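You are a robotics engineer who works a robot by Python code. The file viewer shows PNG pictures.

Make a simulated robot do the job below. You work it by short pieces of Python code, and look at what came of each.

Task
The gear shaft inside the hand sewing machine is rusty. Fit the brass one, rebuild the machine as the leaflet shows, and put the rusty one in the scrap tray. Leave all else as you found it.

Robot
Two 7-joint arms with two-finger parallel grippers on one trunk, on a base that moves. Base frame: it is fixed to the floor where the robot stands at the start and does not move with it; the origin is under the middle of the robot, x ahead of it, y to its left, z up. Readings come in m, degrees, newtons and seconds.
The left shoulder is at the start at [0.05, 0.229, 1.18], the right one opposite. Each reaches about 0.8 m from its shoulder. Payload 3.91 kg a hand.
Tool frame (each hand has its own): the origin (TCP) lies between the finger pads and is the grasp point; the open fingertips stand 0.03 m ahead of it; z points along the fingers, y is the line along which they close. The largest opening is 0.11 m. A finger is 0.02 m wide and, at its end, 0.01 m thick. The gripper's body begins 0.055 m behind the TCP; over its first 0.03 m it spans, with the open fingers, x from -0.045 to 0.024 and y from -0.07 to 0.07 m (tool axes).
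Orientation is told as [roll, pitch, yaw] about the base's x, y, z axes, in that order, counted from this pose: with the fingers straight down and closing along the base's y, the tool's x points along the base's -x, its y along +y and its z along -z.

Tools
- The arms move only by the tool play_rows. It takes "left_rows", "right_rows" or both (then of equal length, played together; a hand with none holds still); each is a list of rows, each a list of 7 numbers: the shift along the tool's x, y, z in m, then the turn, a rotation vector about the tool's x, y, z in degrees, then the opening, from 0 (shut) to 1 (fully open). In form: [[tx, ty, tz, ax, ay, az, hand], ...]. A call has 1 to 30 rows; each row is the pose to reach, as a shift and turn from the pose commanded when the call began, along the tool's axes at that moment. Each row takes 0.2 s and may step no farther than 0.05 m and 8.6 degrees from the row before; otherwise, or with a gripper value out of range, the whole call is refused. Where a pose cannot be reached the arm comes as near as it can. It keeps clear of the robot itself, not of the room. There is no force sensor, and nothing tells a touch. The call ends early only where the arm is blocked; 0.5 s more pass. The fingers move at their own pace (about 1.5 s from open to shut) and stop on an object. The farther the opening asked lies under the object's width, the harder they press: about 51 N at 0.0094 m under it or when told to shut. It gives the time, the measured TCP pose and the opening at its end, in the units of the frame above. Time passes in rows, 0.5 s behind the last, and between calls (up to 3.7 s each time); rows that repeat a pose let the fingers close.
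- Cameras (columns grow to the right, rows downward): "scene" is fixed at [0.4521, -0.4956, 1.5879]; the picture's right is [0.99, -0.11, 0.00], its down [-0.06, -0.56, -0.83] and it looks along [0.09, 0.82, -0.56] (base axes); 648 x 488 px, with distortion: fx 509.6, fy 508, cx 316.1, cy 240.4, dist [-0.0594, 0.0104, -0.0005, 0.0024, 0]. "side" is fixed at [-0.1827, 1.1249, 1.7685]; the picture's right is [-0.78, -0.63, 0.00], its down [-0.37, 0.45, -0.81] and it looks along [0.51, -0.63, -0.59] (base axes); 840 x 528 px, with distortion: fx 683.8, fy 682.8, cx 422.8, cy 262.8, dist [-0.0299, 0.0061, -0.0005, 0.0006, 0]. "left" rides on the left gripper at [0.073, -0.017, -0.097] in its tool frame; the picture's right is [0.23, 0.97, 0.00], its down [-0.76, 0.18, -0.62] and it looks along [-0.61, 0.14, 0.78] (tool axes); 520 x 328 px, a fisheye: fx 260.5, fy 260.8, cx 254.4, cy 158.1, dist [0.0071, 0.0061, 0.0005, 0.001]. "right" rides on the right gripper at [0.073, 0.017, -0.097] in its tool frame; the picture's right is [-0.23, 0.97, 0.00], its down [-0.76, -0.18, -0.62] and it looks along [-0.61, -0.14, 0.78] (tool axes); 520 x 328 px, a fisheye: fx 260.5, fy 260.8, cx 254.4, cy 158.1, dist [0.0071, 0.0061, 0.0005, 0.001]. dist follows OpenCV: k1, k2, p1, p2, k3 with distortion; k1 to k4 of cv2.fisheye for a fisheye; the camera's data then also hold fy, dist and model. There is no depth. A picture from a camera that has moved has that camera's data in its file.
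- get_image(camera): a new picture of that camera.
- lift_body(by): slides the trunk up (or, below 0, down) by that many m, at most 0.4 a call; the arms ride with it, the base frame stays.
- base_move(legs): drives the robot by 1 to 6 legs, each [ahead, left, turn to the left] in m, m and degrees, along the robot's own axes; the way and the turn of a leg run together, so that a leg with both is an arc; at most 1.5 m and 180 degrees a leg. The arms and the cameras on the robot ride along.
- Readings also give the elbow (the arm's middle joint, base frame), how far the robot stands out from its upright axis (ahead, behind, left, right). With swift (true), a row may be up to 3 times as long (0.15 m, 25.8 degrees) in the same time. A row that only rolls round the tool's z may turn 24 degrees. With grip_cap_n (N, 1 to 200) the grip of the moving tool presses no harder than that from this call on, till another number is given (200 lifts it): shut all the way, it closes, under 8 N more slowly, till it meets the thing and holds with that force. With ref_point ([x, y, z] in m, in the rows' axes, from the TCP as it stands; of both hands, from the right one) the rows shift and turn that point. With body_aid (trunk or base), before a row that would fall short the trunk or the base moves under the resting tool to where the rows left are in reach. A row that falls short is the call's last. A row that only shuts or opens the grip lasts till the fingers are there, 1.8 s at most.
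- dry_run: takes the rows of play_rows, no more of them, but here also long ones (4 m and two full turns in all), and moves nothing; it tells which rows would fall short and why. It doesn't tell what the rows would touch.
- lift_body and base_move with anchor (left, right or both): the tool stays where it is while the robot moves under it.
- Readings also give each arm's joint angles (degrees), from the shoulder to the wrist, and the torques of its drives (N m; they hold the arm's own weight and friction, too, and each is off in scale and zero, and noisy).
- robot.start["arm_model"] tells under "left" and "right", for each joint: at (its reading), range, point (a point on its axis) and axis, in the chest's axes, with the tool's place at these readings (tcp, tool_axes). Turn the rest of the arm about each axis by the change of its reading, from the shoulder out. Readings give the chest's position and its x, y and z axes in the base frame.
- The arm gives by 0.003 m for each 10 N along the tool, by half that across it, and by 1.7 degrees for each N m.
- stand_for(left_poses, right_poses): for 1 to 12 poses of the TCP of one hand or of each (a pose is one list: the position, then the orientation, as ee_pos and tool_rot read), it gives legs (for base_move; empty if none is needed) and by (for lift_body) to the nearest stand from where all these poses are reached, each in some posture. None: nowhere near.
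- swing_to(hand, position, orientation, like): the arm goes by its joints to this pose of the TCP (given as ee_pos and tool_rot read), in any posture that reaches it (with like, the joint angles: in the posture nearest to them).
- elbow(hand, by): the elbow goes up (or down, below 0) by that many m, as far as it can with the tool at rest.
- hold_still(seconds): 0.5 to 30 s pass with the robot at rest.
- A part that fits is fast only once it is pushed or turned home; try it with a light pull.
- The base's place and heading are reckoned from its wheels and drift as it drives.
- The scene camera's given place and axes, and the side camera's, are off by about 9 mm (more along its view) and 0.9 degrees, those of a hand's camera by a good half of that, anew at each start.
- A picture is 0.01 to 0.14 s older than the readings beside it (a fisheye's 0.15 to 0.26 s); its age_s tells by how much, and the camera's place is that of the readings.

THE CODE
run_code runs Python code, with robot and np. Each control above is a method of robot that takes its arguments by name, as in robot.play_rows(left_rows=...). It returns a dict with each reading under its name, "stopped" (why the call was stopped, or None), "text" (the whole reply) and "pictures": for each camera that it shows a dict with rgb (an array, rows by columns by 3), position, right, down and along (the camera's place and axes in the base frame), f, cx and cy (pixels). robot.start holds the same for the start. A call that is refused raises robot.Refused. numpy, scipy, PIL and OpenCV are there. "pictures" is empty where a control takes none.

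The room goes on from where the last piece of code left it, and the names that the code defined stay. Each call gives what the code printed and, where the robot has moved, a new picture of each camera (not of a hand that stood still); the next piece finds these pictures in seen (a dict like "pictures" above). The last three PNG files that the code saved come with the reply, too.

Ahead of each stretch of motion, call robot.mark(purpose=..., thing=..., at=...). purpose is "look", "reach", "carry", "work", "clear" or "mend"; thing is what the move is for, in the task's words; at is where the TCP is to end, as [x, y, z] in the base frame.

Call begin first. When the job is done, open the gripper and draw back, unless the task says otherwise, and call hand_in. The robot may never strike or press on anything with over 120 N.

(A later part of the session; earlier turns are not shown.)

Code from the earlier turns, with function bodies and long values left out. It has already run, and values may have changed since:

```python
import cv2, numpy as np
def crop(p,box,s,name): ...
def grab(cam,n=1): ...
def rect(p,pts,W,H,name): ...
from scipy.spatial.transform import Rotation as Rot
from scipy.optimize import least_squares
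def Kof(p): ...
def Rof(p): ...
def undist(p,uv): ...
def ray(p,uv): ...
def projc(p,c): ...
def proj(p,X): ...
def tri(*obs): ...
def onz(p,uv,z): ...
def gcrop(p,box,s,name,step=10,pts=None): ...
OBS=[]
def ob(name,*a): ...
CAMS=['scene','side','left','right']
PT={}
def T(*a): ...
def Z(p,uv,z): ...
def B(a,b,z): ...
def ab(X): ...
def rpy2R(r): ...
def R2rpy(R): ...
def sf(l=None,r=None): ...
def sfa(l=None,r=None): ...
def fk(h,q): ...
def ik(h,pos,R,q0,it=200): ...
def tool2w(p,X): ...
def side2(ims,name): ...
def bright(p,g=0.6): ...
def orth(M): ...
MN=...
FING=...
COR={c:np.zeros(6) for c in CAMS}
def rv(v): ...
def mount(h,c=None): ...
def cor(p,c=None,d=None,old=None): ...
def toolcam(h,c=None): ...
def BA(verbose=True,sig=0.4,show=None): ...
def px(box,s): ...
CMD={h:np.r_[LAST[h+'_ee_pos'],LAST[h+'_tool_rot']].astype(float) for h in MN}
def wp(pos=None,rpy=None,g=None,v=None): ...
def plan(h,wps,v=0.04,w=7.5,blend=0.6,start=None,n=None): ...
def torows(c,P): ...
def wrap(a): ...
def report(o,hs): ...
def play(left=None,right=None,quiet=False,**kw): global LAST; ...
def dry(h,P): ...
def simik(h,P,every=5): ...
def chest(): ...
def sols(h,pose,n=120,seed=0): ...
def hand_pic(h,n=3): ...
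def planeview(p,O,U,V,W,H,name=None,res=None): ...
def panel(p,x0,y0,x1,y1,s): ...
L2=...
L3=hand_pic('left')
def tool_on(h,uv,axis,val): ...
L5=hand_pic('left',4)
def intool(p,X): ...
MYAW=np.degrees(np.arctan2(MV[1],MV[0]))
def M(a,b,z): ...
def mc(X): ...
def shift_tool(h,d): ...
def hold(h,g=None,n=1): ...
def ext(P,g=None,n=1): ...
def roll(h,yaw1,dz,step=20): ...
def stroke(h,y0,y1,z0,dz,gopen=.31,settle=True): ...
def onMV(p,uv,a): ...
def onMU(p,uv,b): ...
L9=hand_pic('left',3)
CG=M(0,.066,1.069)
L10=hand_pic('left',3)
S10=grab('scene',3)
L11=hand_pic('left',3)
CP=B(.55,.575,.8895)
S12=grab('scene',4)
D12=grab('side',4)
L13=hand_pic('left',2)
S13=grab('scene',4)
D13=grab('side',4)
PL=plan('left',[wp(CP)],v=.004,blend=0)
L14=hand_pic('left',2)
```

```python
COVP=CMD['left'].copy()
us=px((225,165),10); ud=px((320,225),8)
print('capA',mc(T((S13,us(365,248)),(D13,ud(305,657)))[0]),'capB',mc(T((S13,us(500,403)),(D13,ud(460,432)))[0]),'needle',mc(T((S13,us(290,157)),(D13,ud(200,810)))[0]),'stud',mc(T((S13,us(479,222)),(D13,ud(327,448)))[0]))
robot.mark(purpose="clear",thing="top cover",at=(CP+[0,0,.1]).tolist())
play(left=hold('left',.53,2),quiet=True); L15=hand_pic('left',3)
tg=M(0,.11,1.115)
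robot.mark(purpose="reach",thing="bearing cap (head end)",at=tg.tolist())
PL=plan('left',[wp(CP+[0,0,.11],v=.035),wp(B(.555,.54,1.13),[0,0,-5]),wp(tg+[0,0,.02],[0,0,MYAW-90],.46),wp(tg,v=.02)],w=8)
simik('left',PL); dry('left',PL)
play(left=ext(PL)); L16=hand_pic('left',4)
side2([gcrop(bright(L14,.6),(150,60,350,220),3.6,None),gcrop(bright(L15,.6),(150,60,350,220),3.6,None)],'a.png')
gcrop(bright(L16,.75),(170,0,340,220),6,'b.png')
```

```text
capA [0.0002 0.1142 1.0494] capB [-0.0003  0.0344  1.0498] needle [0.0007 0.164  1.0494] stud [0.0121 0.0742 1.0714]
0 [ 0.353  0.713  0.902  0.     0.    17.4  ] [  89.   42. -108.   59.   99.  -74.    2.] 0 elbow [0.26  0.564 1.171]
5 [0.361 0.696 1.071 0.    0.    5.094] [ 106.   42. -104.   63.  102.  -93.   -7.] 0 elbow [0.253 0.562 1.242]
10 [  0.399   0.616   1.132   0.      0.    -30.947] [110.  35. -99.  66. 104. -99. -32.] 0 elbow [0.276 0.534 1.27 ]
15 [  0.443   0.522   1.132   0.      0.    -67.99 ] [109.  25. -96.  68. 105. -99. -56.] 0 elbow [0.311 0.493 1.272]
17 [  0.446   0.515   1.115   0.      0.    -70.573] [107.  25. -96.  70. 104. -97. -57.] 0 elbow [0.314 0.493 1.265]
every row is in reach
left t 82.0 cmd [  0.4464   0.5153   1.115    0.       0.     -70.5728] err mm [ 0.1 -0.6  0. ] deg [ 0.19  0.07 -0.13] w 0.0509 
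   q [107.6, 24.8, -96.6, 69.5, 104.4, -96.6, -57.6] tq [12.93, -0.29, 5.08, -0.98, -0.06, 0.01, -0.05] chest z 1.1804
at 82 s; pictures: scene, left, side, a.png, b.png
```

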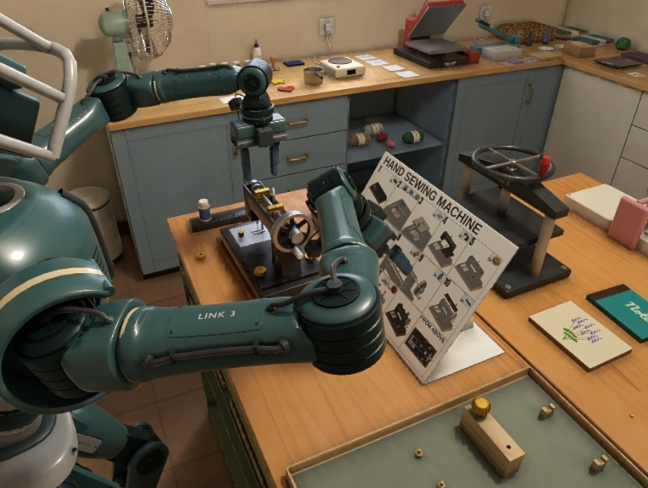

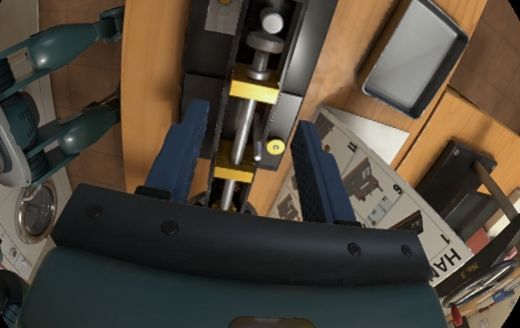

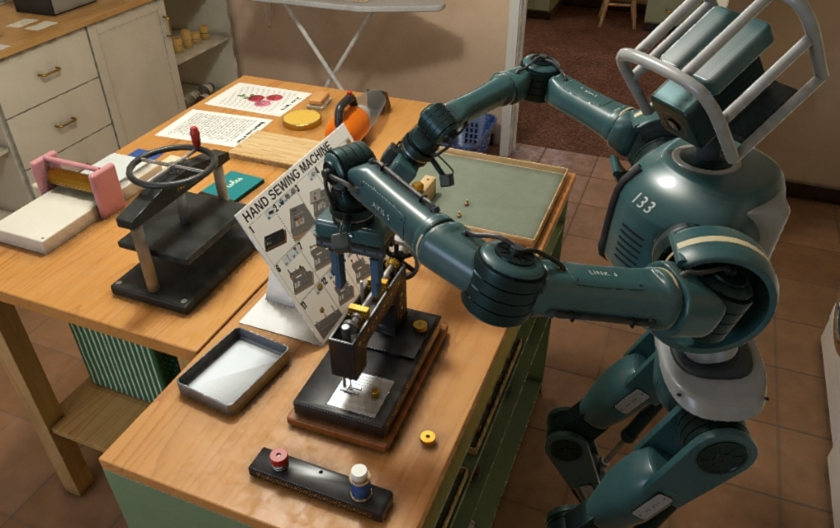

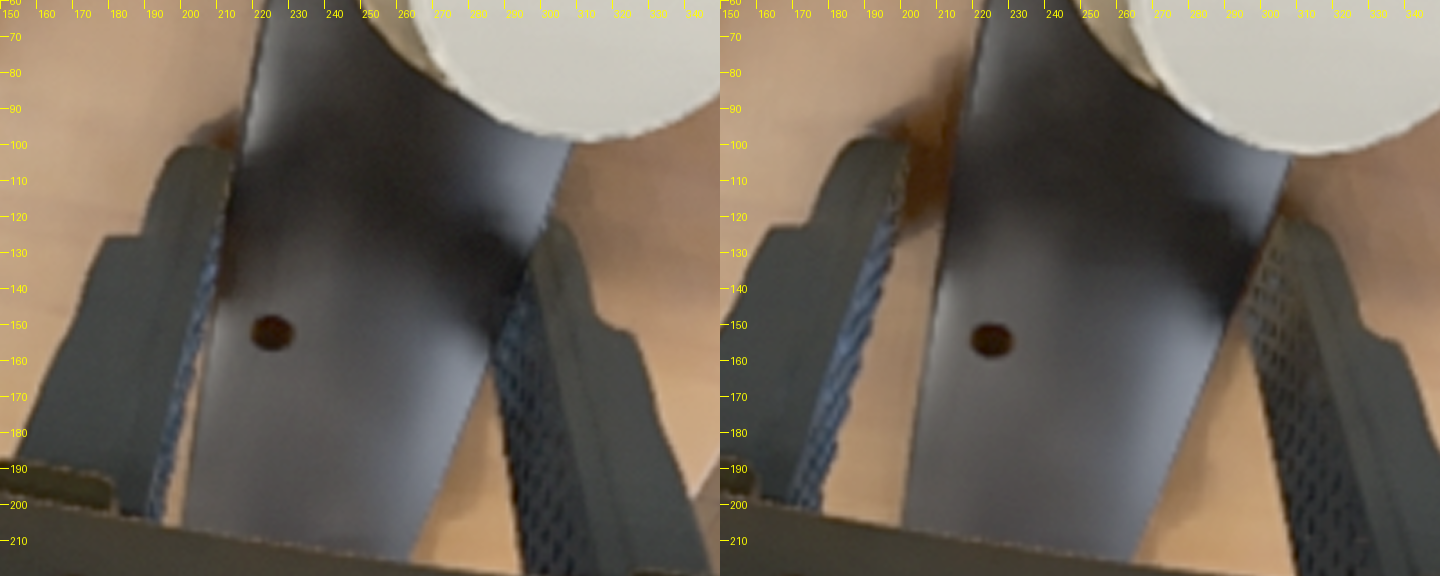

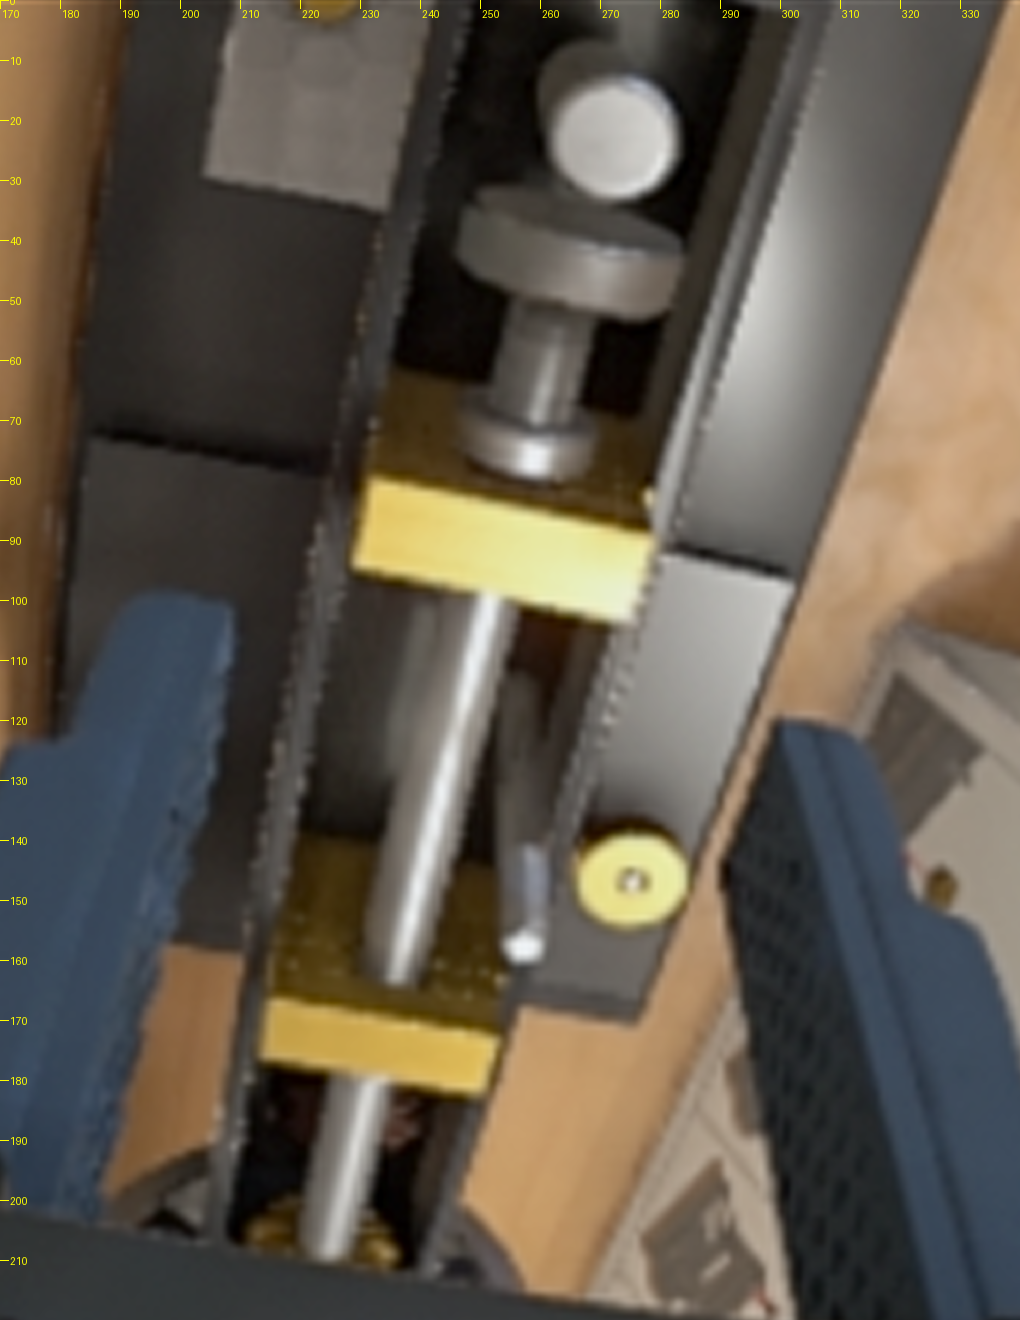

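```python
u=px((170,0),6)
ob('A1',(L16,u(370,476)),(D13,ud(372,693))); ob('A2',(L16,u(656,533)),(D13,ud(218,655))); ob('A3',(L16,u(636,624)),(D13,ud(245,622))); ob('A4',(L16,u(351,568)),(D13,ud(392,655)))
ob('B1',(L16,u(268,996)),(D13,ud(525,465))); ob('B2',(L16,u(501,1037)),(D13,ud(378,432))); ob('B3',(L16,u(487,1095)),(D13,ud(402,403))); ob('B4',(L16,u(258,1060)),(D13,ud(542,432)))
ob('needle',(L16,u(615,139)),(S13,us(290,157)),(D13,ud(200,810)))
ob('stud',(L16,u(523,947)),(S13,us(479,222)),(D13,ud(327,448)),(L9,px((130,0),5)(503,608)))
ob('bnut2',(L16,u(632,881))); ob('pl2',(L16,u(204,176)))
ob('red',(L9,px((130,0),5)(499,1027))); ob('cap',(L9,px((130,0),5)(806,85)))
import inspect
_src_sig=[.0009,.15]
def BA(verbose=True,sig=0.4,show=None):
    names=sorted(set(n for n,_,_ in OBS)); names=[n for n in names if sum(1 for m,_,_ in OBS if m==n)>1]
    pics=[]
    for n,p,uv in OBS:
        if n in names and not any(p is q for q in pics): pics.append(p)
    hp=[p for p in pics if p['cam'] in MN]
    X0=[tri(*[(cor(p),uv) for m,p,uv in OBS if m==n])[0] for n in names]
    n1=27; n2=n1+6*len(hp)
    x0=np.r_[np.concatenate([COR[c] for c in CAMS]),COR['old'],np.concatenate([p.get('d',np.zeros(6)) for p in hp]),np.ravel(X0)]
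    G=[]
    for p in pics:
        oo=[(names.index(n),uv) for n,q,uv in OBS if q is p and n in names]
        j=[k for k,q in enumerate(hp) if q is p]
        G.append((p,j[0] if j else None,np.array([a for a,b in oo]),np.array([b for a,b in oo])))
    def f(x):
        r=[]; X=x[n2:].reshape(-1,3)
        for p,j,ii,uv in G:
            k=CAMS.index(p['cam']); q=cor(p,x[6*k:6*k+6],None if j is None else x[n1+6*j:n1+6*j+6],x[24:27])
            r.append(((proj(q,X[ii])-uv)/sig).ravel())
        for k,c in enumerate(CAMS):
            s=1.5 if k<2 else .6
            r.append(x[6*k:6*k+3]/(0.006*s)); r.append(x[6*k+3:6*k+6]/(np.radians(.6)*s))
            if k>=2: r.append(((proj(toolcam(c,x[6*k:6*k+6]),[a for a,b in FING[c]])-[b for a,b in FING[c]])/0.7).ravel())
        r.append(x[24:27]/[.01,.01,.02])
        r.append((x[n1:n2].reshape(-1,6)/np.r_[[_src_sig[0]]*3,[np.radians(_src_sig[1])]*3]).ravel())
        return np.concatenate(r)
    s=least_squares(f,x0,loss='soft_l1',f_scale=2,x_scale=0.01,max_nfev=25)
    for k,c in enumerate(CAMS): COR[c]=s.x[6*k:6*k+6]
    COR['old']=s.x[24:27]
    for j,p in enumerate(hp): p['d']=s.x[n1+6*j:n1+6*j+6]
    for i,n in enumerate(names):
        PT[n]=s.x[n2+3*i:n2+3*i+3]
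        if verbose and (show is None or n in show): print(n,mc(PT[n]),[np.round(proj(cor(p),PT[n])[0]-uv,1).tolist() for m,p,uv in OBS if m==n])
    for c in CAMS[2:]: print(c,np.round(COR[c][:3]*1000,2),np.round(np.degrees(COR[c][3:]),2),'fing',np.round(proj(toolcam(c),[a for a,b in FING[c]])-[b for a,b in FING[c]],1).tolist())
    for p in hp:
        if 'cmd' in p: print(p['cam'],'vs reading',np.round(np.r_[p['d'][:3]*1000,np.degrees(p['d'][3:])],2),'vs cmd',np.round((p['tcp']+p['d'][:3]-p['cmd'][:3])*1000,1),np.round(Rot.from_matrix(rv(p['d'][3:])@p['Rt']@rpy2R(p['cmd'][3:]).T).as_rotvec(degrees=True),2))
BA(show=['A1','A2','A3','A4','B1','B2','B3','B4','needle','stud','nut','red','cap'])
cA=np.mean([PT['A%d'%i] for i in (1,2,3,4)],0); cB=np.mean([PT['B%d'%i] for i in (1,2,3,4)],0)
print(mc(cA),mc(cB),intool(L16,cA),intool(L16,cB))
```

```text
A1 [-0.0165  0.1193  1.0475] [[0.0, -0.0], [0.1, -0.0]]
A2 [0.0169 0.1202 1.0491] [[0.1, -0.0], [0.2, -0.0]]
A3 [0.0179 0.1075 1.0475] [[-0.2, 0.0], [-0.4, 0.1]]
A4 [-0.0165  0.1081  1.049 ] [[0.1, -0.1], [0.3, -0.1]]
B1 [-0.0172  0.0402  1.0477] [[-0.1, 0.1], [-0.2, 0.3]]
B2 [0.0164 0.0411 1.049 ] [[-0.1, 0.1], [-0.2, 0.2]]
B3 [0.0176 0.0261 1.0455] [[-0.1, 0.2], [-0.3, 0.4]]
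B4 [-0.017   0.029   1.0491] [[-0.0, 0.0], [-0.0, 0.0]]
cap [-0.     -0.0009  1.1113] [[-0.1, -0.2], [0.2, -0.2], [-0.2, -0.3], [0.4, -0.1], [0.3, -0.0], [0.2, -0.1], [0.2, -0.1], [0.2, -0.0], [0.2, -0.0], [-0.0, -0.1]]
needle [0.001  0.1631 1.0476] [[0.1, -0.1], [0.2, 0.1], [0.3, -0.2]]
nut [0.012  0.0742 1.0703] [[0.3, 0.0], [-0.0, 0.1], [-0.1, -0.1], [-0.3, 0.4], [-0.2, -0.2], [-0.2, 0.1], [0.1, 0.2], [-0.1, -0.3], [-0.0, 0.3]]
red [0.0003 0.1391 1.0818] [[-0.1, -0.0], [0.2, 0.4], [0.3, 0.2], [-0.0, -0.1], [0.3, 0.4], [-0.3, 0.1], [0.3, -0.3], [0.0, 0.2]]
stud [0.0118 0.074  1.0701] [[0.1, 0.0], [-0.3, -0.0], [0.2, -0.0], [-0.0, -0.0]]
left [ 2.96  0.76 -1.18] [-0.19  0.09  0.17] fing [[0.3, -0.4], [-0.0, 0.9], [-0.1, 0.5], [-0.4, -0.5], [0.8, 0.4], [-0.6, 0.0]]
right [-3.   -8.46  4.94] [-0.08 -0.1  -0.43] fing [[-0.5, -0.7], [0.4, 0.1], [-0.3, -0.3], [-0.1, 1.0]]
left vs reading [-0.38 -0.98 -0.66 -0.24  0.1   0.07] vs cmd [-0.9 -1.1 -0.5] [-0.18 -0.03  0.17]
left vs reading [-0.12  0.7  -0.6   0.01 -0.14  0.06] vs cmd [ 1.7  2.1 -0.5] [-0.17 -0.   -0.14]
left vs reading [ 1.39 -0.88 -0.35 -0.    0.02 -0.09] vs cmd [ 0.1 -0.2  0.2] [-0.01  0.12 -0.19]
left vs reading [-0.52  0.4   2.14  0.02  0.06 -0.04] vs cmd [-0.4 -0.2  2.1] [ 0.21  0.12 -0.17]
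left vs reading [ 0.24 -0.12  0.64  0.04  0.01  0.02] vs cmd [ 0.5 -0.5  3.5] [-0.15 -0.05  0.1 ]
[0.0004 0.1138 1.0483] [-0.      0.0341  1.0478] [0.0036 0.001  0.0689] [-0.0761  0.0007  0.069 ]
at 82 s; pictures: none, as the robot has not moved
```

```python
def gray(p): return cv2.cvtColor(p['rgb'],cv2.COLOR_RGB2GRAY).astype(np.float32)
def track(p,q,uv,r=9,s=10):
    a=gray(p); b=gray(q); out=[]
    for x,y in np.array(uv,float).reshape(-1,2):
        t=cv2.getRectSubPix(a,(2*r+1,2*r+1),(x,y)); w=cv2.getRectSubPix(b,(2*(r+s)+1,2*(r+s)+1),(x,y))
        m=cv2.matchTemplate(w,t,cv2.TM_CCOEFF_NORMED); j,i=np.unravel_index(m.argmax(),m.shape)
        def sub(l,c,rr): return 0.5*(l-rr)/(l-2*c+rr) if (l-2*c+rr)<0 else 0
        dx=sub(*m[j,i-1:i+2]) if 0<i<m.shape[1]-1 else 0; dy=sub(*m[j-1:j+2,i]) if 0<j<m.shape[0]-1 else 0
        out.append([i-s+dx,j-s+dy,m.max()])
    return np.array(out)
pts=[(272,23),(231,80),(277,103),(257,158),(275,147),(213,176)]
La_=hand_pic('left',2); print(track(L16,La_,pts))
o=robot.hold_still(seconds=.5); LAST=o; report(o,['left'])
L17=hand_pic('left',4); print(track(L16,L17,pts))
```

```text
[[-0.0619 -0.049   0.9999]
 [ 0.0072  0.0213  0.9999]
 [-0.0308  0.0237  0.9999]
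 [-0.0328 -0.0131  0.9998]
 [-0.061  -0.0255  0.9999]
 [ 0.025   0.0654  0.9999]]
left t 82.5 cmd [  0.4464   0.5153   1.115    0.       0.     -70.5728] err mm [-0.  -0.4  0.5] deg [ 0.16  0.16 -0.03] w 0.0509 
   q [107.6, 24.8, -96.5, 69.5, 104.5, -96.6, -57.5] tq [13.15, -0.26, 5.02, -1.18, 0.01, -0.05, -0.07] chest z 1.1804
[[ 0.6529  0.3044  0.9626]
 [-0.3406  1.8487  0.9904]
 [ 0.427   2.2146  0.9778]
 [ 0.2341  2.9465  0.9635]
 [ 0.1699  1.3449  0.9724]
 [-0.5761  2.9717  0.981 ]]
at 83 s; pictures: scene, side
```

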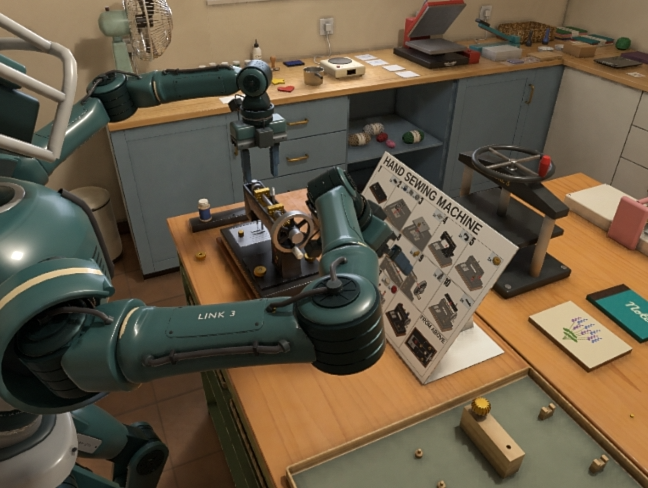

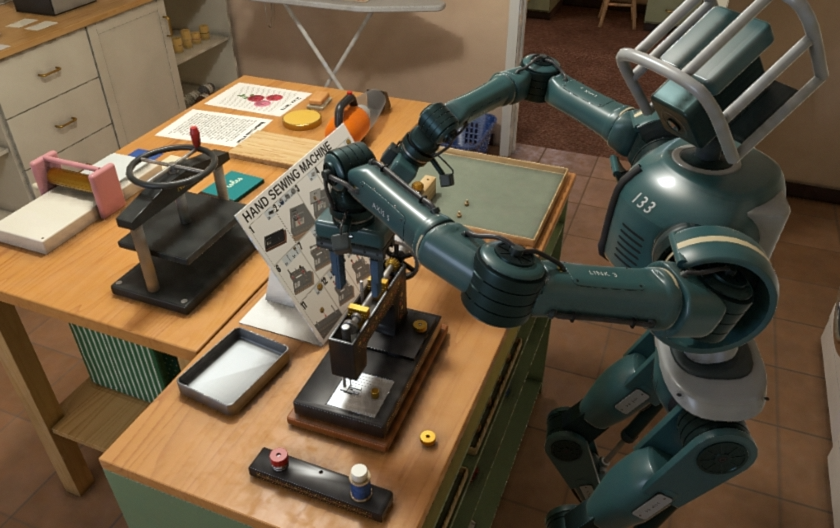

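```python
for i,(n,p,uv) in enumerate(OBS):
    if p is L16:
        t=track(L16,L17,[uv],r=6)[0]; OBS[i]=(n,L17,uv+t[:2])
for p in (L2,L3,L9): p['sig']=.003
def usecmd(p,w=.6):
    p['tcp']=(1-w)*p['tcp']+w*p['cmd'][:3]; p['Rt']=orth((1-w)*p['Rt']+w*rpy2R(p['cmd'][3:])); p['sig']=.0006
for p in (L5,L17): usecmd(p)
def BA(verbose=True,sig=0.4,show=None):
    names=sorted(set(n for n,_,_ in OBS)); names=[n for n in names if sum(1 for m,_,_ in OBS if m==n)>1]
    pics=[]
    for n,p,uv in OBS:
        if n in names and not any(p is q for q in pics): pics.append(p)
    hp=[p for p in pics if p['cam'] in MN]
    SG=np.array([np.r_[[p.get('sig',.0009)]*3,[np.radians(.15)]*3] for p in hp])
    X0=[tri(*[(cor(p),uv) for m,p,uv in OBS if m==n])[0] for n in names]
    n1=27; n2=n1+6*len(hp)
    x0=np.r_[np.concatenate([COR[c] for c in CAMS]),COR['old'],np.concatenate([p.get('d',np.zeros(6)) for p in hp]),np.ravel(X0)]
    G=[]
    for p in pics:
        oo=[(names.index(n),uv) for n,q,uv in OBS if q is p and n in names]
        j=[k for k,q in enumerate(hp) if q is p]
        G.append((p,j[0] if j else None,np.array([a for a,b in oo]),np.array([b for a,b in oo])))
    ZG=[[names.index(n) for n in g if n in names] for g in SAMEZ]
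    def f(x):
        r=[]; X=x[n2:].reshape(-1,3)
        for p,j,ii,uv in G:
            k=CAMS.index(p['cam']); q=cor(p,x[6*k:6*k+6],None if j is None else x[n1+6*j:n1+6*j+6],x[24:27])
            r.append(((proj(q,X[ii])-uv)/sig).ravel())
        for k,c in enumerate(CAMS):
            s=1.5 if k<2 else .6
            r.append(x[6*k:6*k+3]/(0.006*s)); r.append(x[6*k+3:6*k+6]/(np.radians(.6)*s))
            if k>=2: r.append(((proj(toolcam(c,x[6*k:6*k+6]),[a for a,b in FING[c]])-[b for a,b in FING[c]])/0.7).ravel())
        for g in ZG: r.append((X[g,2]-X[g,2].mean())/.0002)
        r.append(x[24:27]/[.01,.01,.02])
        r.append((x[n1:n2].reshape(-1,6)/SG).ravel())
        return np.concatenate(r)
    s=least_squares(f,x0,loss='soft_l1',f_scale=2,x_scale=0.01,max_nfev=25)
    for k,c in enumerate(CAMS): COR[c]=s.x[6*k:6*k+6]
    COR['old']=s.x[24:27]
    for j,p in enumerate(hp): p['d']=s.x[n1+6*j:n1+6*j+6]
    for i,n in enumerate(names):
        PT[n]=s.x[n2+3*i:n2+3*i+3]
        if verbose and (show is None or n in show): print(n,mc(PT[n]),[np.round(proj(cor(p),PT[n])[0]-uv,1).tolist() for m,p,uv in OBS if m==n])
    for c in CAMS[2:]: print(c,np.round(COR[c][:3]*1000,2),np.round(np.degrees(COR[c][3:]),2),'fing',np.round(proj(toolcam(c),[a for a,b in FING[c]])-[b for a,b in FING[c]],1).tolist())
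    for p in hp[-5:]:
        if 'cmd' in p: print(p['cam'],'d',np.round(np.r_[p['d'][:3]*1000,np.degrees(p['d'][3:])],2),'vs cmd',np.round((p['tcp']+p['d'][:3]-p['cmd'][:3])*1000,1),np.round(Rot.from_matrix(rv(p['d'][3:])@p['Rt']@rpy2R(p['cmd'][3:]).T).as_rotvec(degrees=True),2))
SAMEZ=[['A1','A2','A3','A4','B1','B2','B3','B4'],['bnut','bnut2'],['pl1','pl2']]
BA(show=['A1','A2','A3','A4','B1','B2','B3','B4','needle','stud','nut'])
cA=np.mean([PT['A%d'%i] for i in (1,2,3,4)],0); cB=np.mean([PT['B%d'%i] for i in (1,2,3,4)],0)
print(mc(cA),mc(cB),intool(L17,cA),intool(L17,cB))
print('wall top',onMU(D13,ud(258,950),.1845),onMU(D13,ud(70,903),.1845))
```

```text
A1 [-0.0164  0.1193  1.0487] [[0.0, -0.1], [0.0, -0.2]]
A2 [0.0173 0.12   1.0487] [[0.1, 0.1], [0.1, 0.4]]
A3 [0.0179 0.1076 1.0487] [[-0.2, -0.0], [-0.5, -0.1]]
A4 [-0.0164  0.1074  1.0487] [[0.2, -0.0], [0.4, 0.1]]
B1 [-0.017   0.0398  1.0487] [[-0.1, 0.0], [-0.2, 0.0]]
B2 [0.0169 0.0399 1.0487] [[-0.1, 0.1], [-0.2, 0.2]]
B3 [0.0173 0.028  1.0487] [[-0.3, 0.0], [-0.6, -0.1]]
B4 [-0.0168  0.0274  1.0487] [[0.1, -0.1], [0.3, -0.0]]
needle [0.001  0.1633 1.0483] [[0.1, -0.0], [0.1, -0.0], [0.3, -0.0]]
nut [0.0121 0.0742 1.0707] [[0.3, 0.1], [-0.0, 0.3], [-0.1, -0.1], [-0.3, 0.4], [-0.2, -0.2], [-0.3, 0.1], [0.1, 0.3], [-0.1, -0.3], [-0.0, 0.3]]
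stud [0.012  0.0738 1.0709] [[-0.0, -0.1], [-0.2, -0.1], [0.1, -0.1], [-0.1, -0.1]]
left [ 2.77  0.76 -1.02] [-0.21  0.11  0.17] fing [[0.2, -0.5], [-0.2, 0.8], [0.0, 0.5], [-0.3, -0.5], [0.7, 0.3], [-0.6, -0.0]]
right [-2.9  -8.5   4.95] [-0.09 -0.13 -0.45] fing [[-0.4, -0.7], [0.5, 0.1], [-0.3, -0.3], [-0.1, 1.0]]
left d [-0.12 -1.31 -0.69 -0.19  0.07  0.09] vs cmd [-0.6 -1.4 -0.5] [-0.13 -0.06  0.19]
left d [-0.02  0.66 -0.43 -0.01 -0.13  0.07] vs cmd [ 1.8  2.1 -0.3] [-0.19  0.01 -0.14]
left d [ 0.58 -0.46  0.17 -0.    0.04 -0.09] vs cmd [ 0.1 -0.2  0.4] [-0.01  0.08 -0.13]
left d [-0.5   0.17 -0.17  0.07  0.04 -0.07] vs cmd [-0.5 -0.   0. ] [ 0.13  0.1  -0.08]
left d [ 0.47 -0.23  1.4   0.01 -0.    0.03] vs cmd [ 0.7 -0.6  4.3] [-0.18 -0.07  0.1 ]
[0.0006 0.1136 1.0487] [0.0001 0.0338 1.0487] [0.0032 0.0011 0.0663] [-0.0766  0.0007  0.0661]
wall top [-0.0197  0.1845  1.0357] [0.0207 0.1845 1.0358]
at 83 s; pictures: none, as the robot has not moved
```

```python
GA=M(.0005,.1135,1.0685)
robot.mark(purpose="reach",thing="bearing cap (head end)",at=GA.tolist())
PL=plan('left',[wp(GA,None,.42)],v=.02)
play(left=ext(ext(PL),0,1),grip_cap_n=45); CAPA=CMD['left'].copy()
LA0=hand_pic('left',4)
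robot.mark(purpose="carry",thing="bearing cap (head end)",at=(GA+[0,0,.008]).tolist())
PL=plan('left',[wp(GA+[0,0,.008])],v=.003,blend=0)
play(left=ext(PL,n=3)); LA1=hand_pic('left',4)
side2([gcrop(bright(LA0,.7),(190,30,330,215),5,None),gcrop(bright(LA1,.7),(190,30,330,215),5,None)],'a.png')
```

```text
left t 84.6 cmd [  0.4457   0.5188   1.0685   0.       0.     -70.5728] err mm [0.3 0.6 0.8] deg [0.16 0.16 0.07] w 0.0331 
   q [103.0, 26.4, -97.3, 72.4, 101.3, -92.3, -56.6] tq [12.61, -1.18, 5.16, -0.94, 0.0, -0.08, -0.08] chest z 1.1804
left t 85.9 cmd [  0.4457   0.5188   1.0765   0.       0.     -70.5728] err mm [ 0.6 -0.4  0.2] deg [0.25 0.19 0.07] w 0.0331 
   q [104.4, 26.1, -98.2, 72.0, 102.6, -92.4, -56.7] tq [12.62, -0.72, 5.4, -1.01, -0.02, -0.06, -0.08] chest z 1.1821
at 86 s; pictures: scene, left, side, a.png
```

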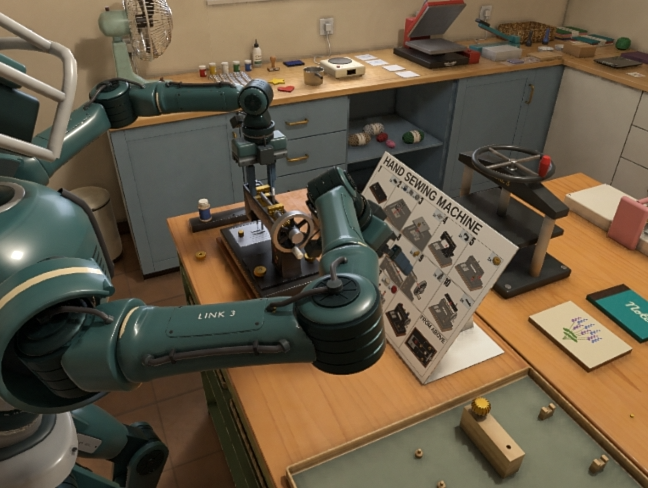

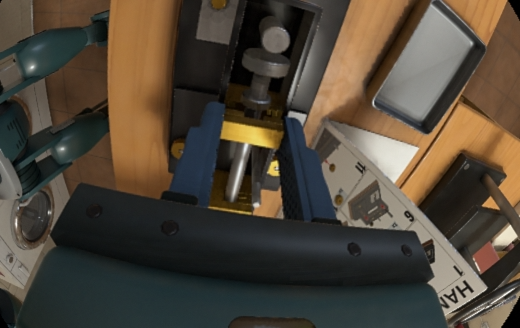

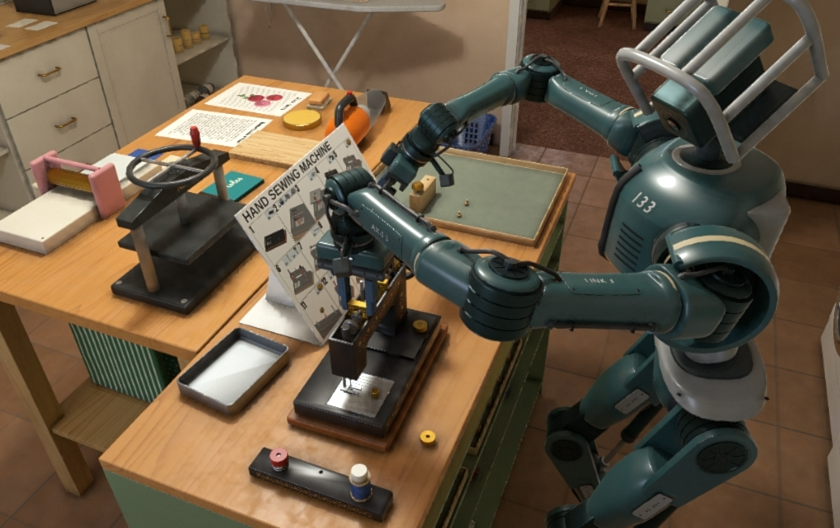

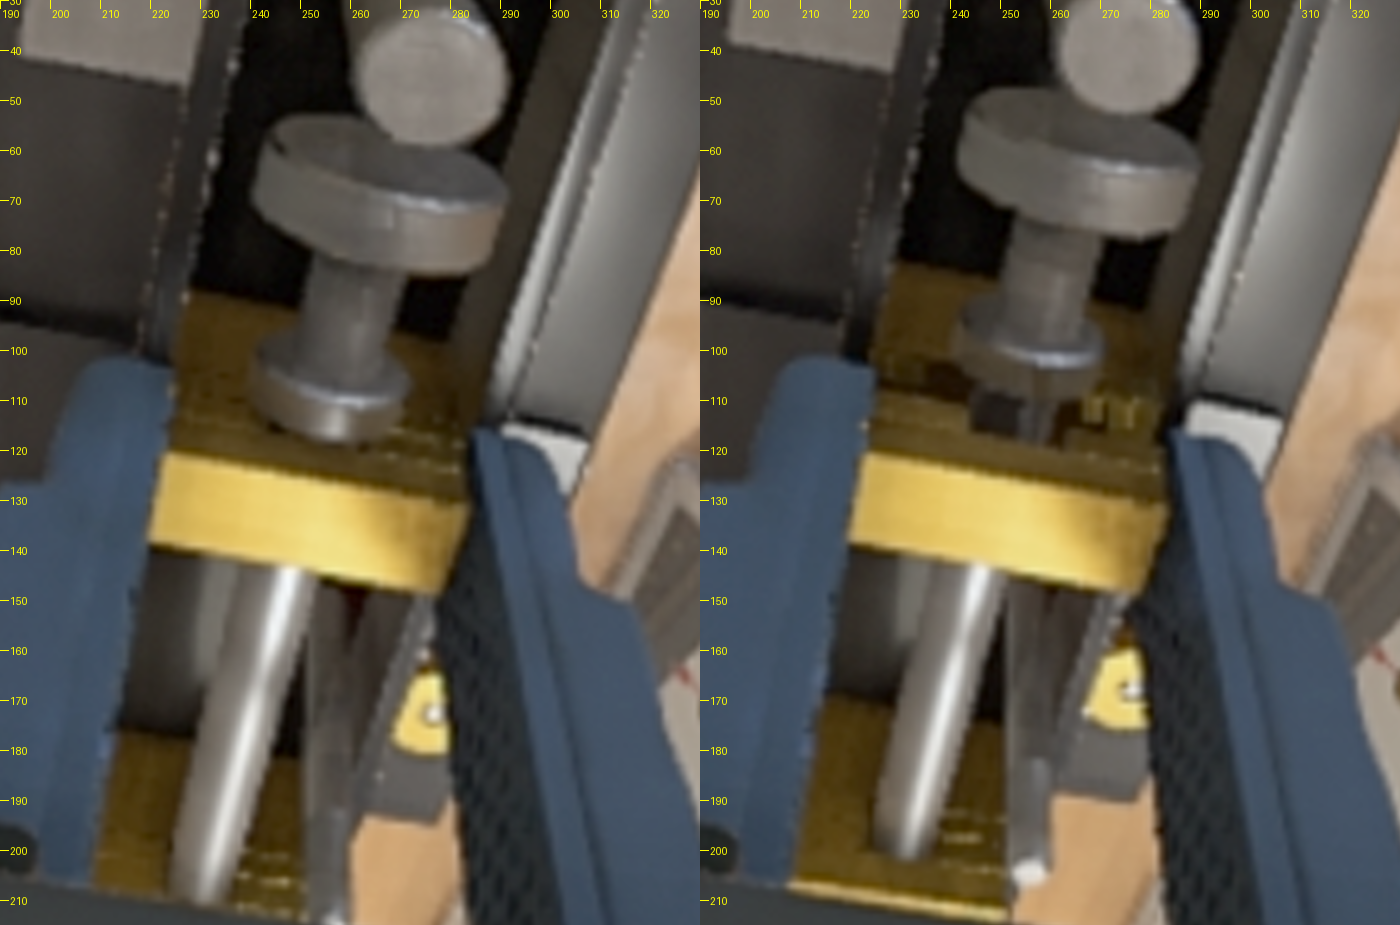

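```python
PA=B(.435,.355,.8903)
robot.mark(purpose="carry",thing="bearing cap (head end)",at=PA.tolist())
PL=plan('left',[wp(GA+[0,0,.035],v=.02),wp(B(.45,.358,1.10)),wp(PA+[0,0,.03]),wp(PA,v=.011)])
dry('left',PL)
play(left=ext(PL,n=2)); LA2=hand_pic('left',3); CAPAP=CMD['left'].copy()
robot.mark(purpose="clear",thing="bearing cap (head end)",at=(PA+[0,0,.05]).tolist())
play(left=hold('left',.42,2),quiet=True); LA3=hand_pic('left',3)
side2([gcrop(bright(LA2,.7),(190,70,330,190),5,None),gcrop(bright(LA3,.7),(190,70,330,190),5,None)],'a.png')
```

```text
every row is in reach
left t 89.2 cmd [  0.3089   0.4688   0.8903   0.       0.     -70.5728] err mm [-0.3 -0.   1.6] deg [0.16 0.16 0.07] w 0.0331 
   q [91.2, 44.5, -109.7, 111.4, 83.6, -72.4, -34.2] tq [9.72, -0.05, 5.2, 0.56, -0.07, 0.0, -0.04] chest z 1.1771
at 90 s; pictures: scene, left, side, a.png
```

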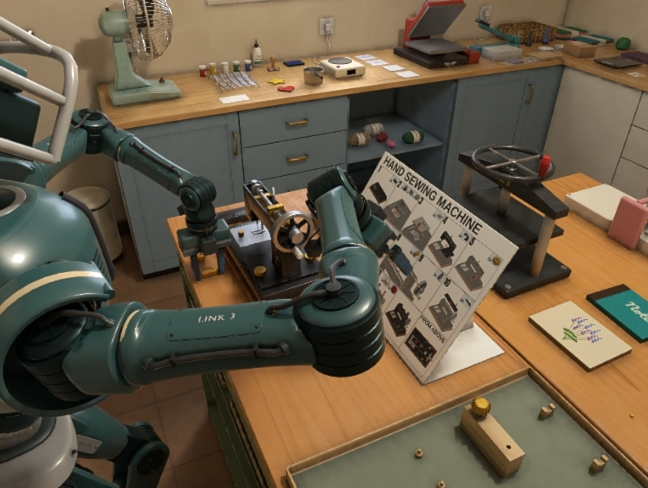

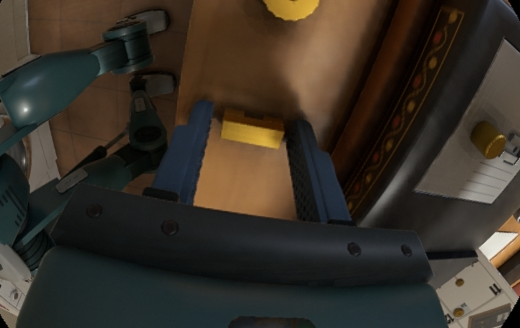

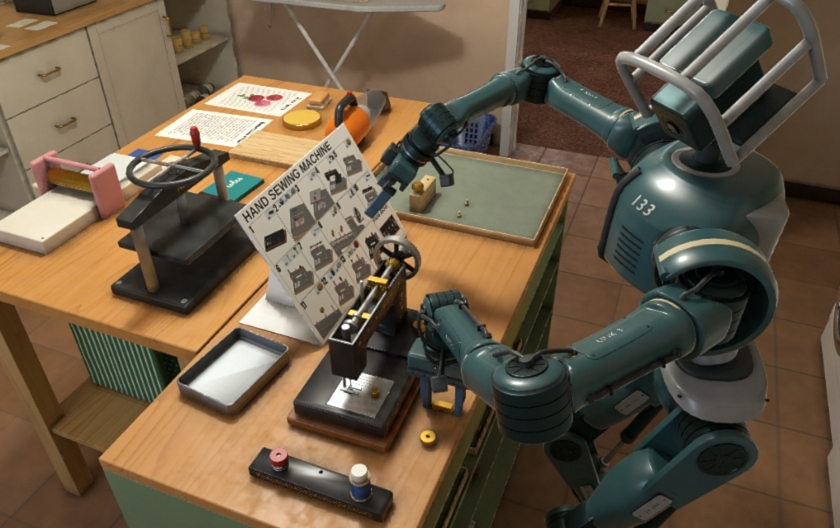

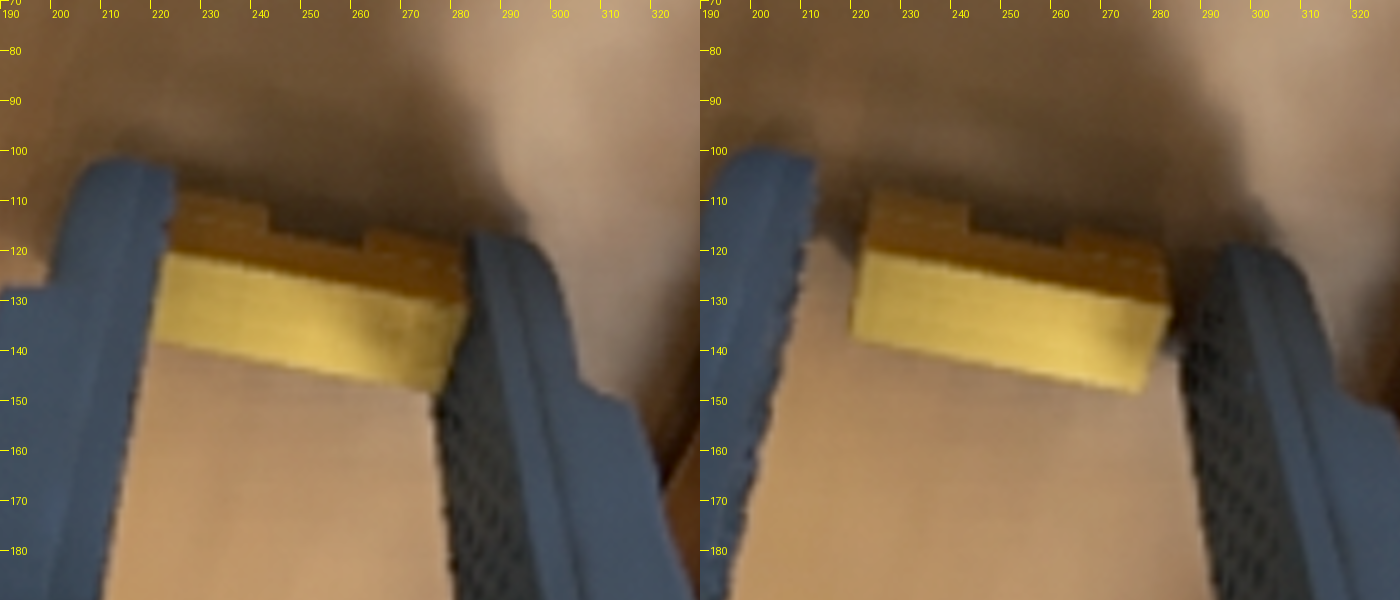

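```python
GB=M(.0003,.0337,1.0685)
robot.mark(purpose="reach",thing="bearing cap (wheel end)",at=GB.tolist())
PL=plan('left',[wp(PA+[0,0,.03],v=.025),wp(B(.45,.33,1.11)),wp(GB+[0,0,.05]),wp(GB,v=.018)])
dry('left',PL)
play(left=ext(ext(PL),0,1),grip_cap_n=45); CAPB=CMD['left'].copy()
LB0=hand_pic('left',4)
robot.mark(purpose="carry",thing="bearing cap (wheel end)",at=(GB+[0,0,.008]).tolist())
PL=plan('left',[wp(GB+[0,0,.008])],v=.003,blend=0)
play(left=ext(PL,n=3)); LB1=hand_pic('left',4)
side2([gcrop(bright(LB0,.7),(190,10,330,215),5,None),gcrop(bright(LB1,.7),(190,10,330,215),5,None)],'a.png')
```

```text
every row is in reach
left t 94.1 cmd [  0.4721   0.4435   1.0685   0.       0.     -70.5728] err mm [-0.3  1.2  0.4] deg [-0.09 -0.03 -0.03] w 0.0331 
   q [104.0, 17.3, -98.1, 71.8, 103.9, -90.6, -48.4] tq [12.77, 0.19, 5.17, -0.87, 0.01, -0.03, -0.09] chest z 1.1797
left t 95.4 cmd [  0.4721   0.4435   1.0765   0.       0.     -70.5728] err mm [-0.6  0.8  2.2] deg [-0.09 -0.03 -0.03] w 0.033 
   q [104.6, 17.1, -97.5, 71.3, 104.2, -91.5, -48.6] tq [12.7, -0.49, 5.24, -1.08, 0.01, -0.03, -0.09] chest z 1.1797
at 95 s; pictures: scene, left, side, a.png
```

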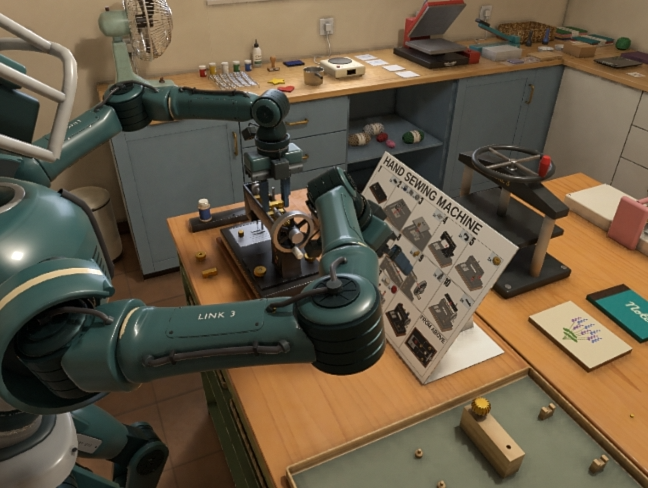

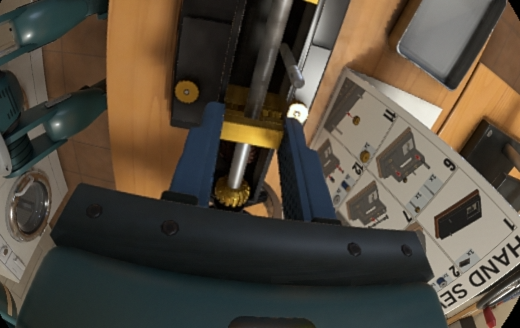

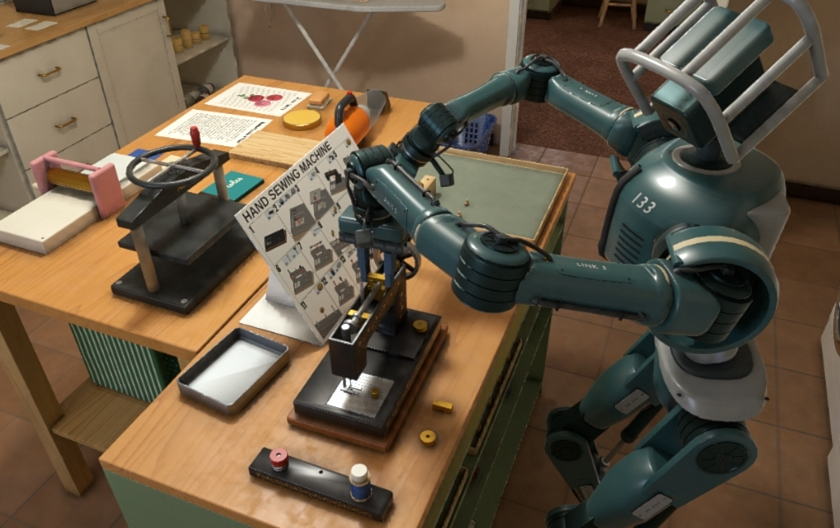

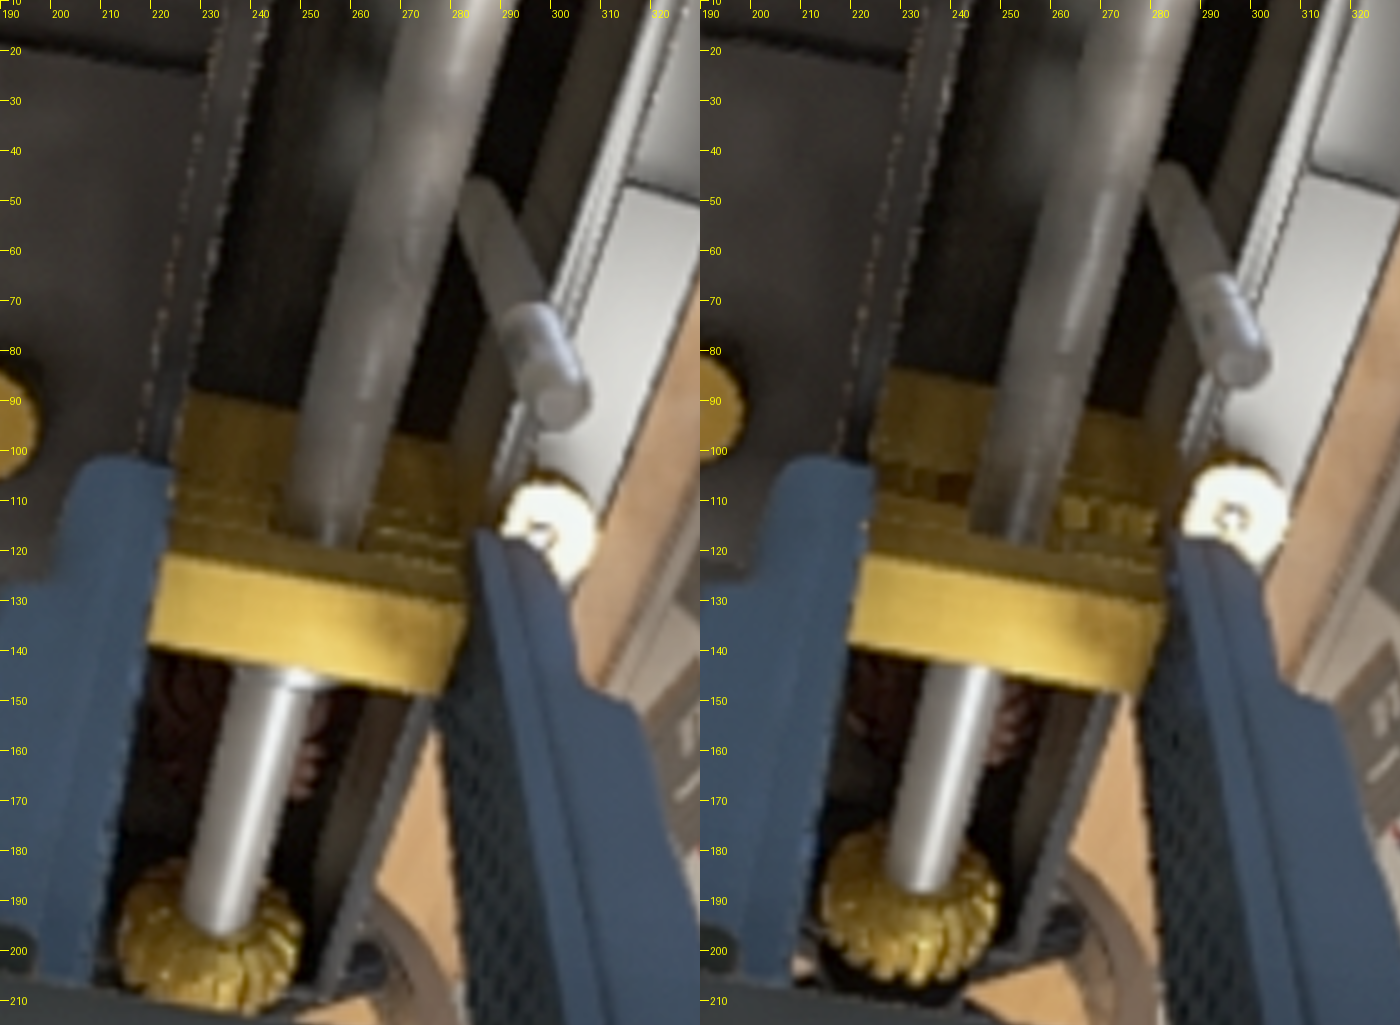

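```python
PB=B(.435,.290,.8903)
robot.mark(purpose="carry",thing="bearing cap (wheel end)",at=PB.tolist())
PL=plan('left',[wp(GB+[0,0,.035],v=.02),wp(B(.45,.29,1.10)),wp(PB+[0,0,.03]),wp(PB,v=.011)])
dry('left',PL)
play(left=ext(PL,n=2)); LB2=hand_pic('left',3); CAPBP=CMD['left'].copy()
robot.mark(purpose="clear",thing="bearing cap (wheel end)",at=(PB+[0,0,.05]).tolist())
play(left=hold('left',.42,2),quiet=True); LB3=hand_pic('left',3)
tg=M(0,.0,1.115)
robot.mark(purpose="reach",thing="main shaft",at=tg.tolist())
PL=plan('left',[wp(PB+[0,0,.03],v=.025),wp(B(.45,.28,1.12)),wp(tg+[0,0,.01],None,.3),wp(tg,v=.018)])
dry('left',PL)
play(left=ext(PL,n=3)); L18=hand_pic('left',5); usecmd(L18)
S18=grab('scene',4); D18=grab('side',4); S18['cam']='scene'; D18['cam']='side'
side2([gcrop(bright(LB2,.7),(190,70,330,190),5,None),gcrop(bright(LB3,.7),(190,70,330,190),5,None)],'a.png')
gcrop(bright(L18,.6),(170,0,340,220),6,'b.png')
```

```text
every row is in reach
left t 98.7 cmd [  0.3284   0.4068   0.8903   0.       0.     -70.5728] err mm [-0.7  1.6 -0.4] deg [-0.09 -0.03 -0.03] w 0.033 
   q [90.8, 34.5, -109.9, 111.3, 83.4, -71.7, -24.4] tq [10.21, 0.03, 4.95, 0.69, 0.1, -0.06, -0.06] chest z 1.1789
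every row is in reach
left t 102.8 cmd [  0.483    0.4116   1.115    0.       0.     -70.5728] err mm [-0.8  1.1  0.2] deg [ 0.25 -0.12 -0.23] w 0.0335 
   q [107.2, 11.8, -94.5, 67.1, 105.7, -95.7, -46.8] tq [12.57, 0.81, 4.99, -1.01, -0.03, -0.01, -0.05] chest z 1.1815
at 103 s; pictures: scene, left, side, a.png, b.png
```

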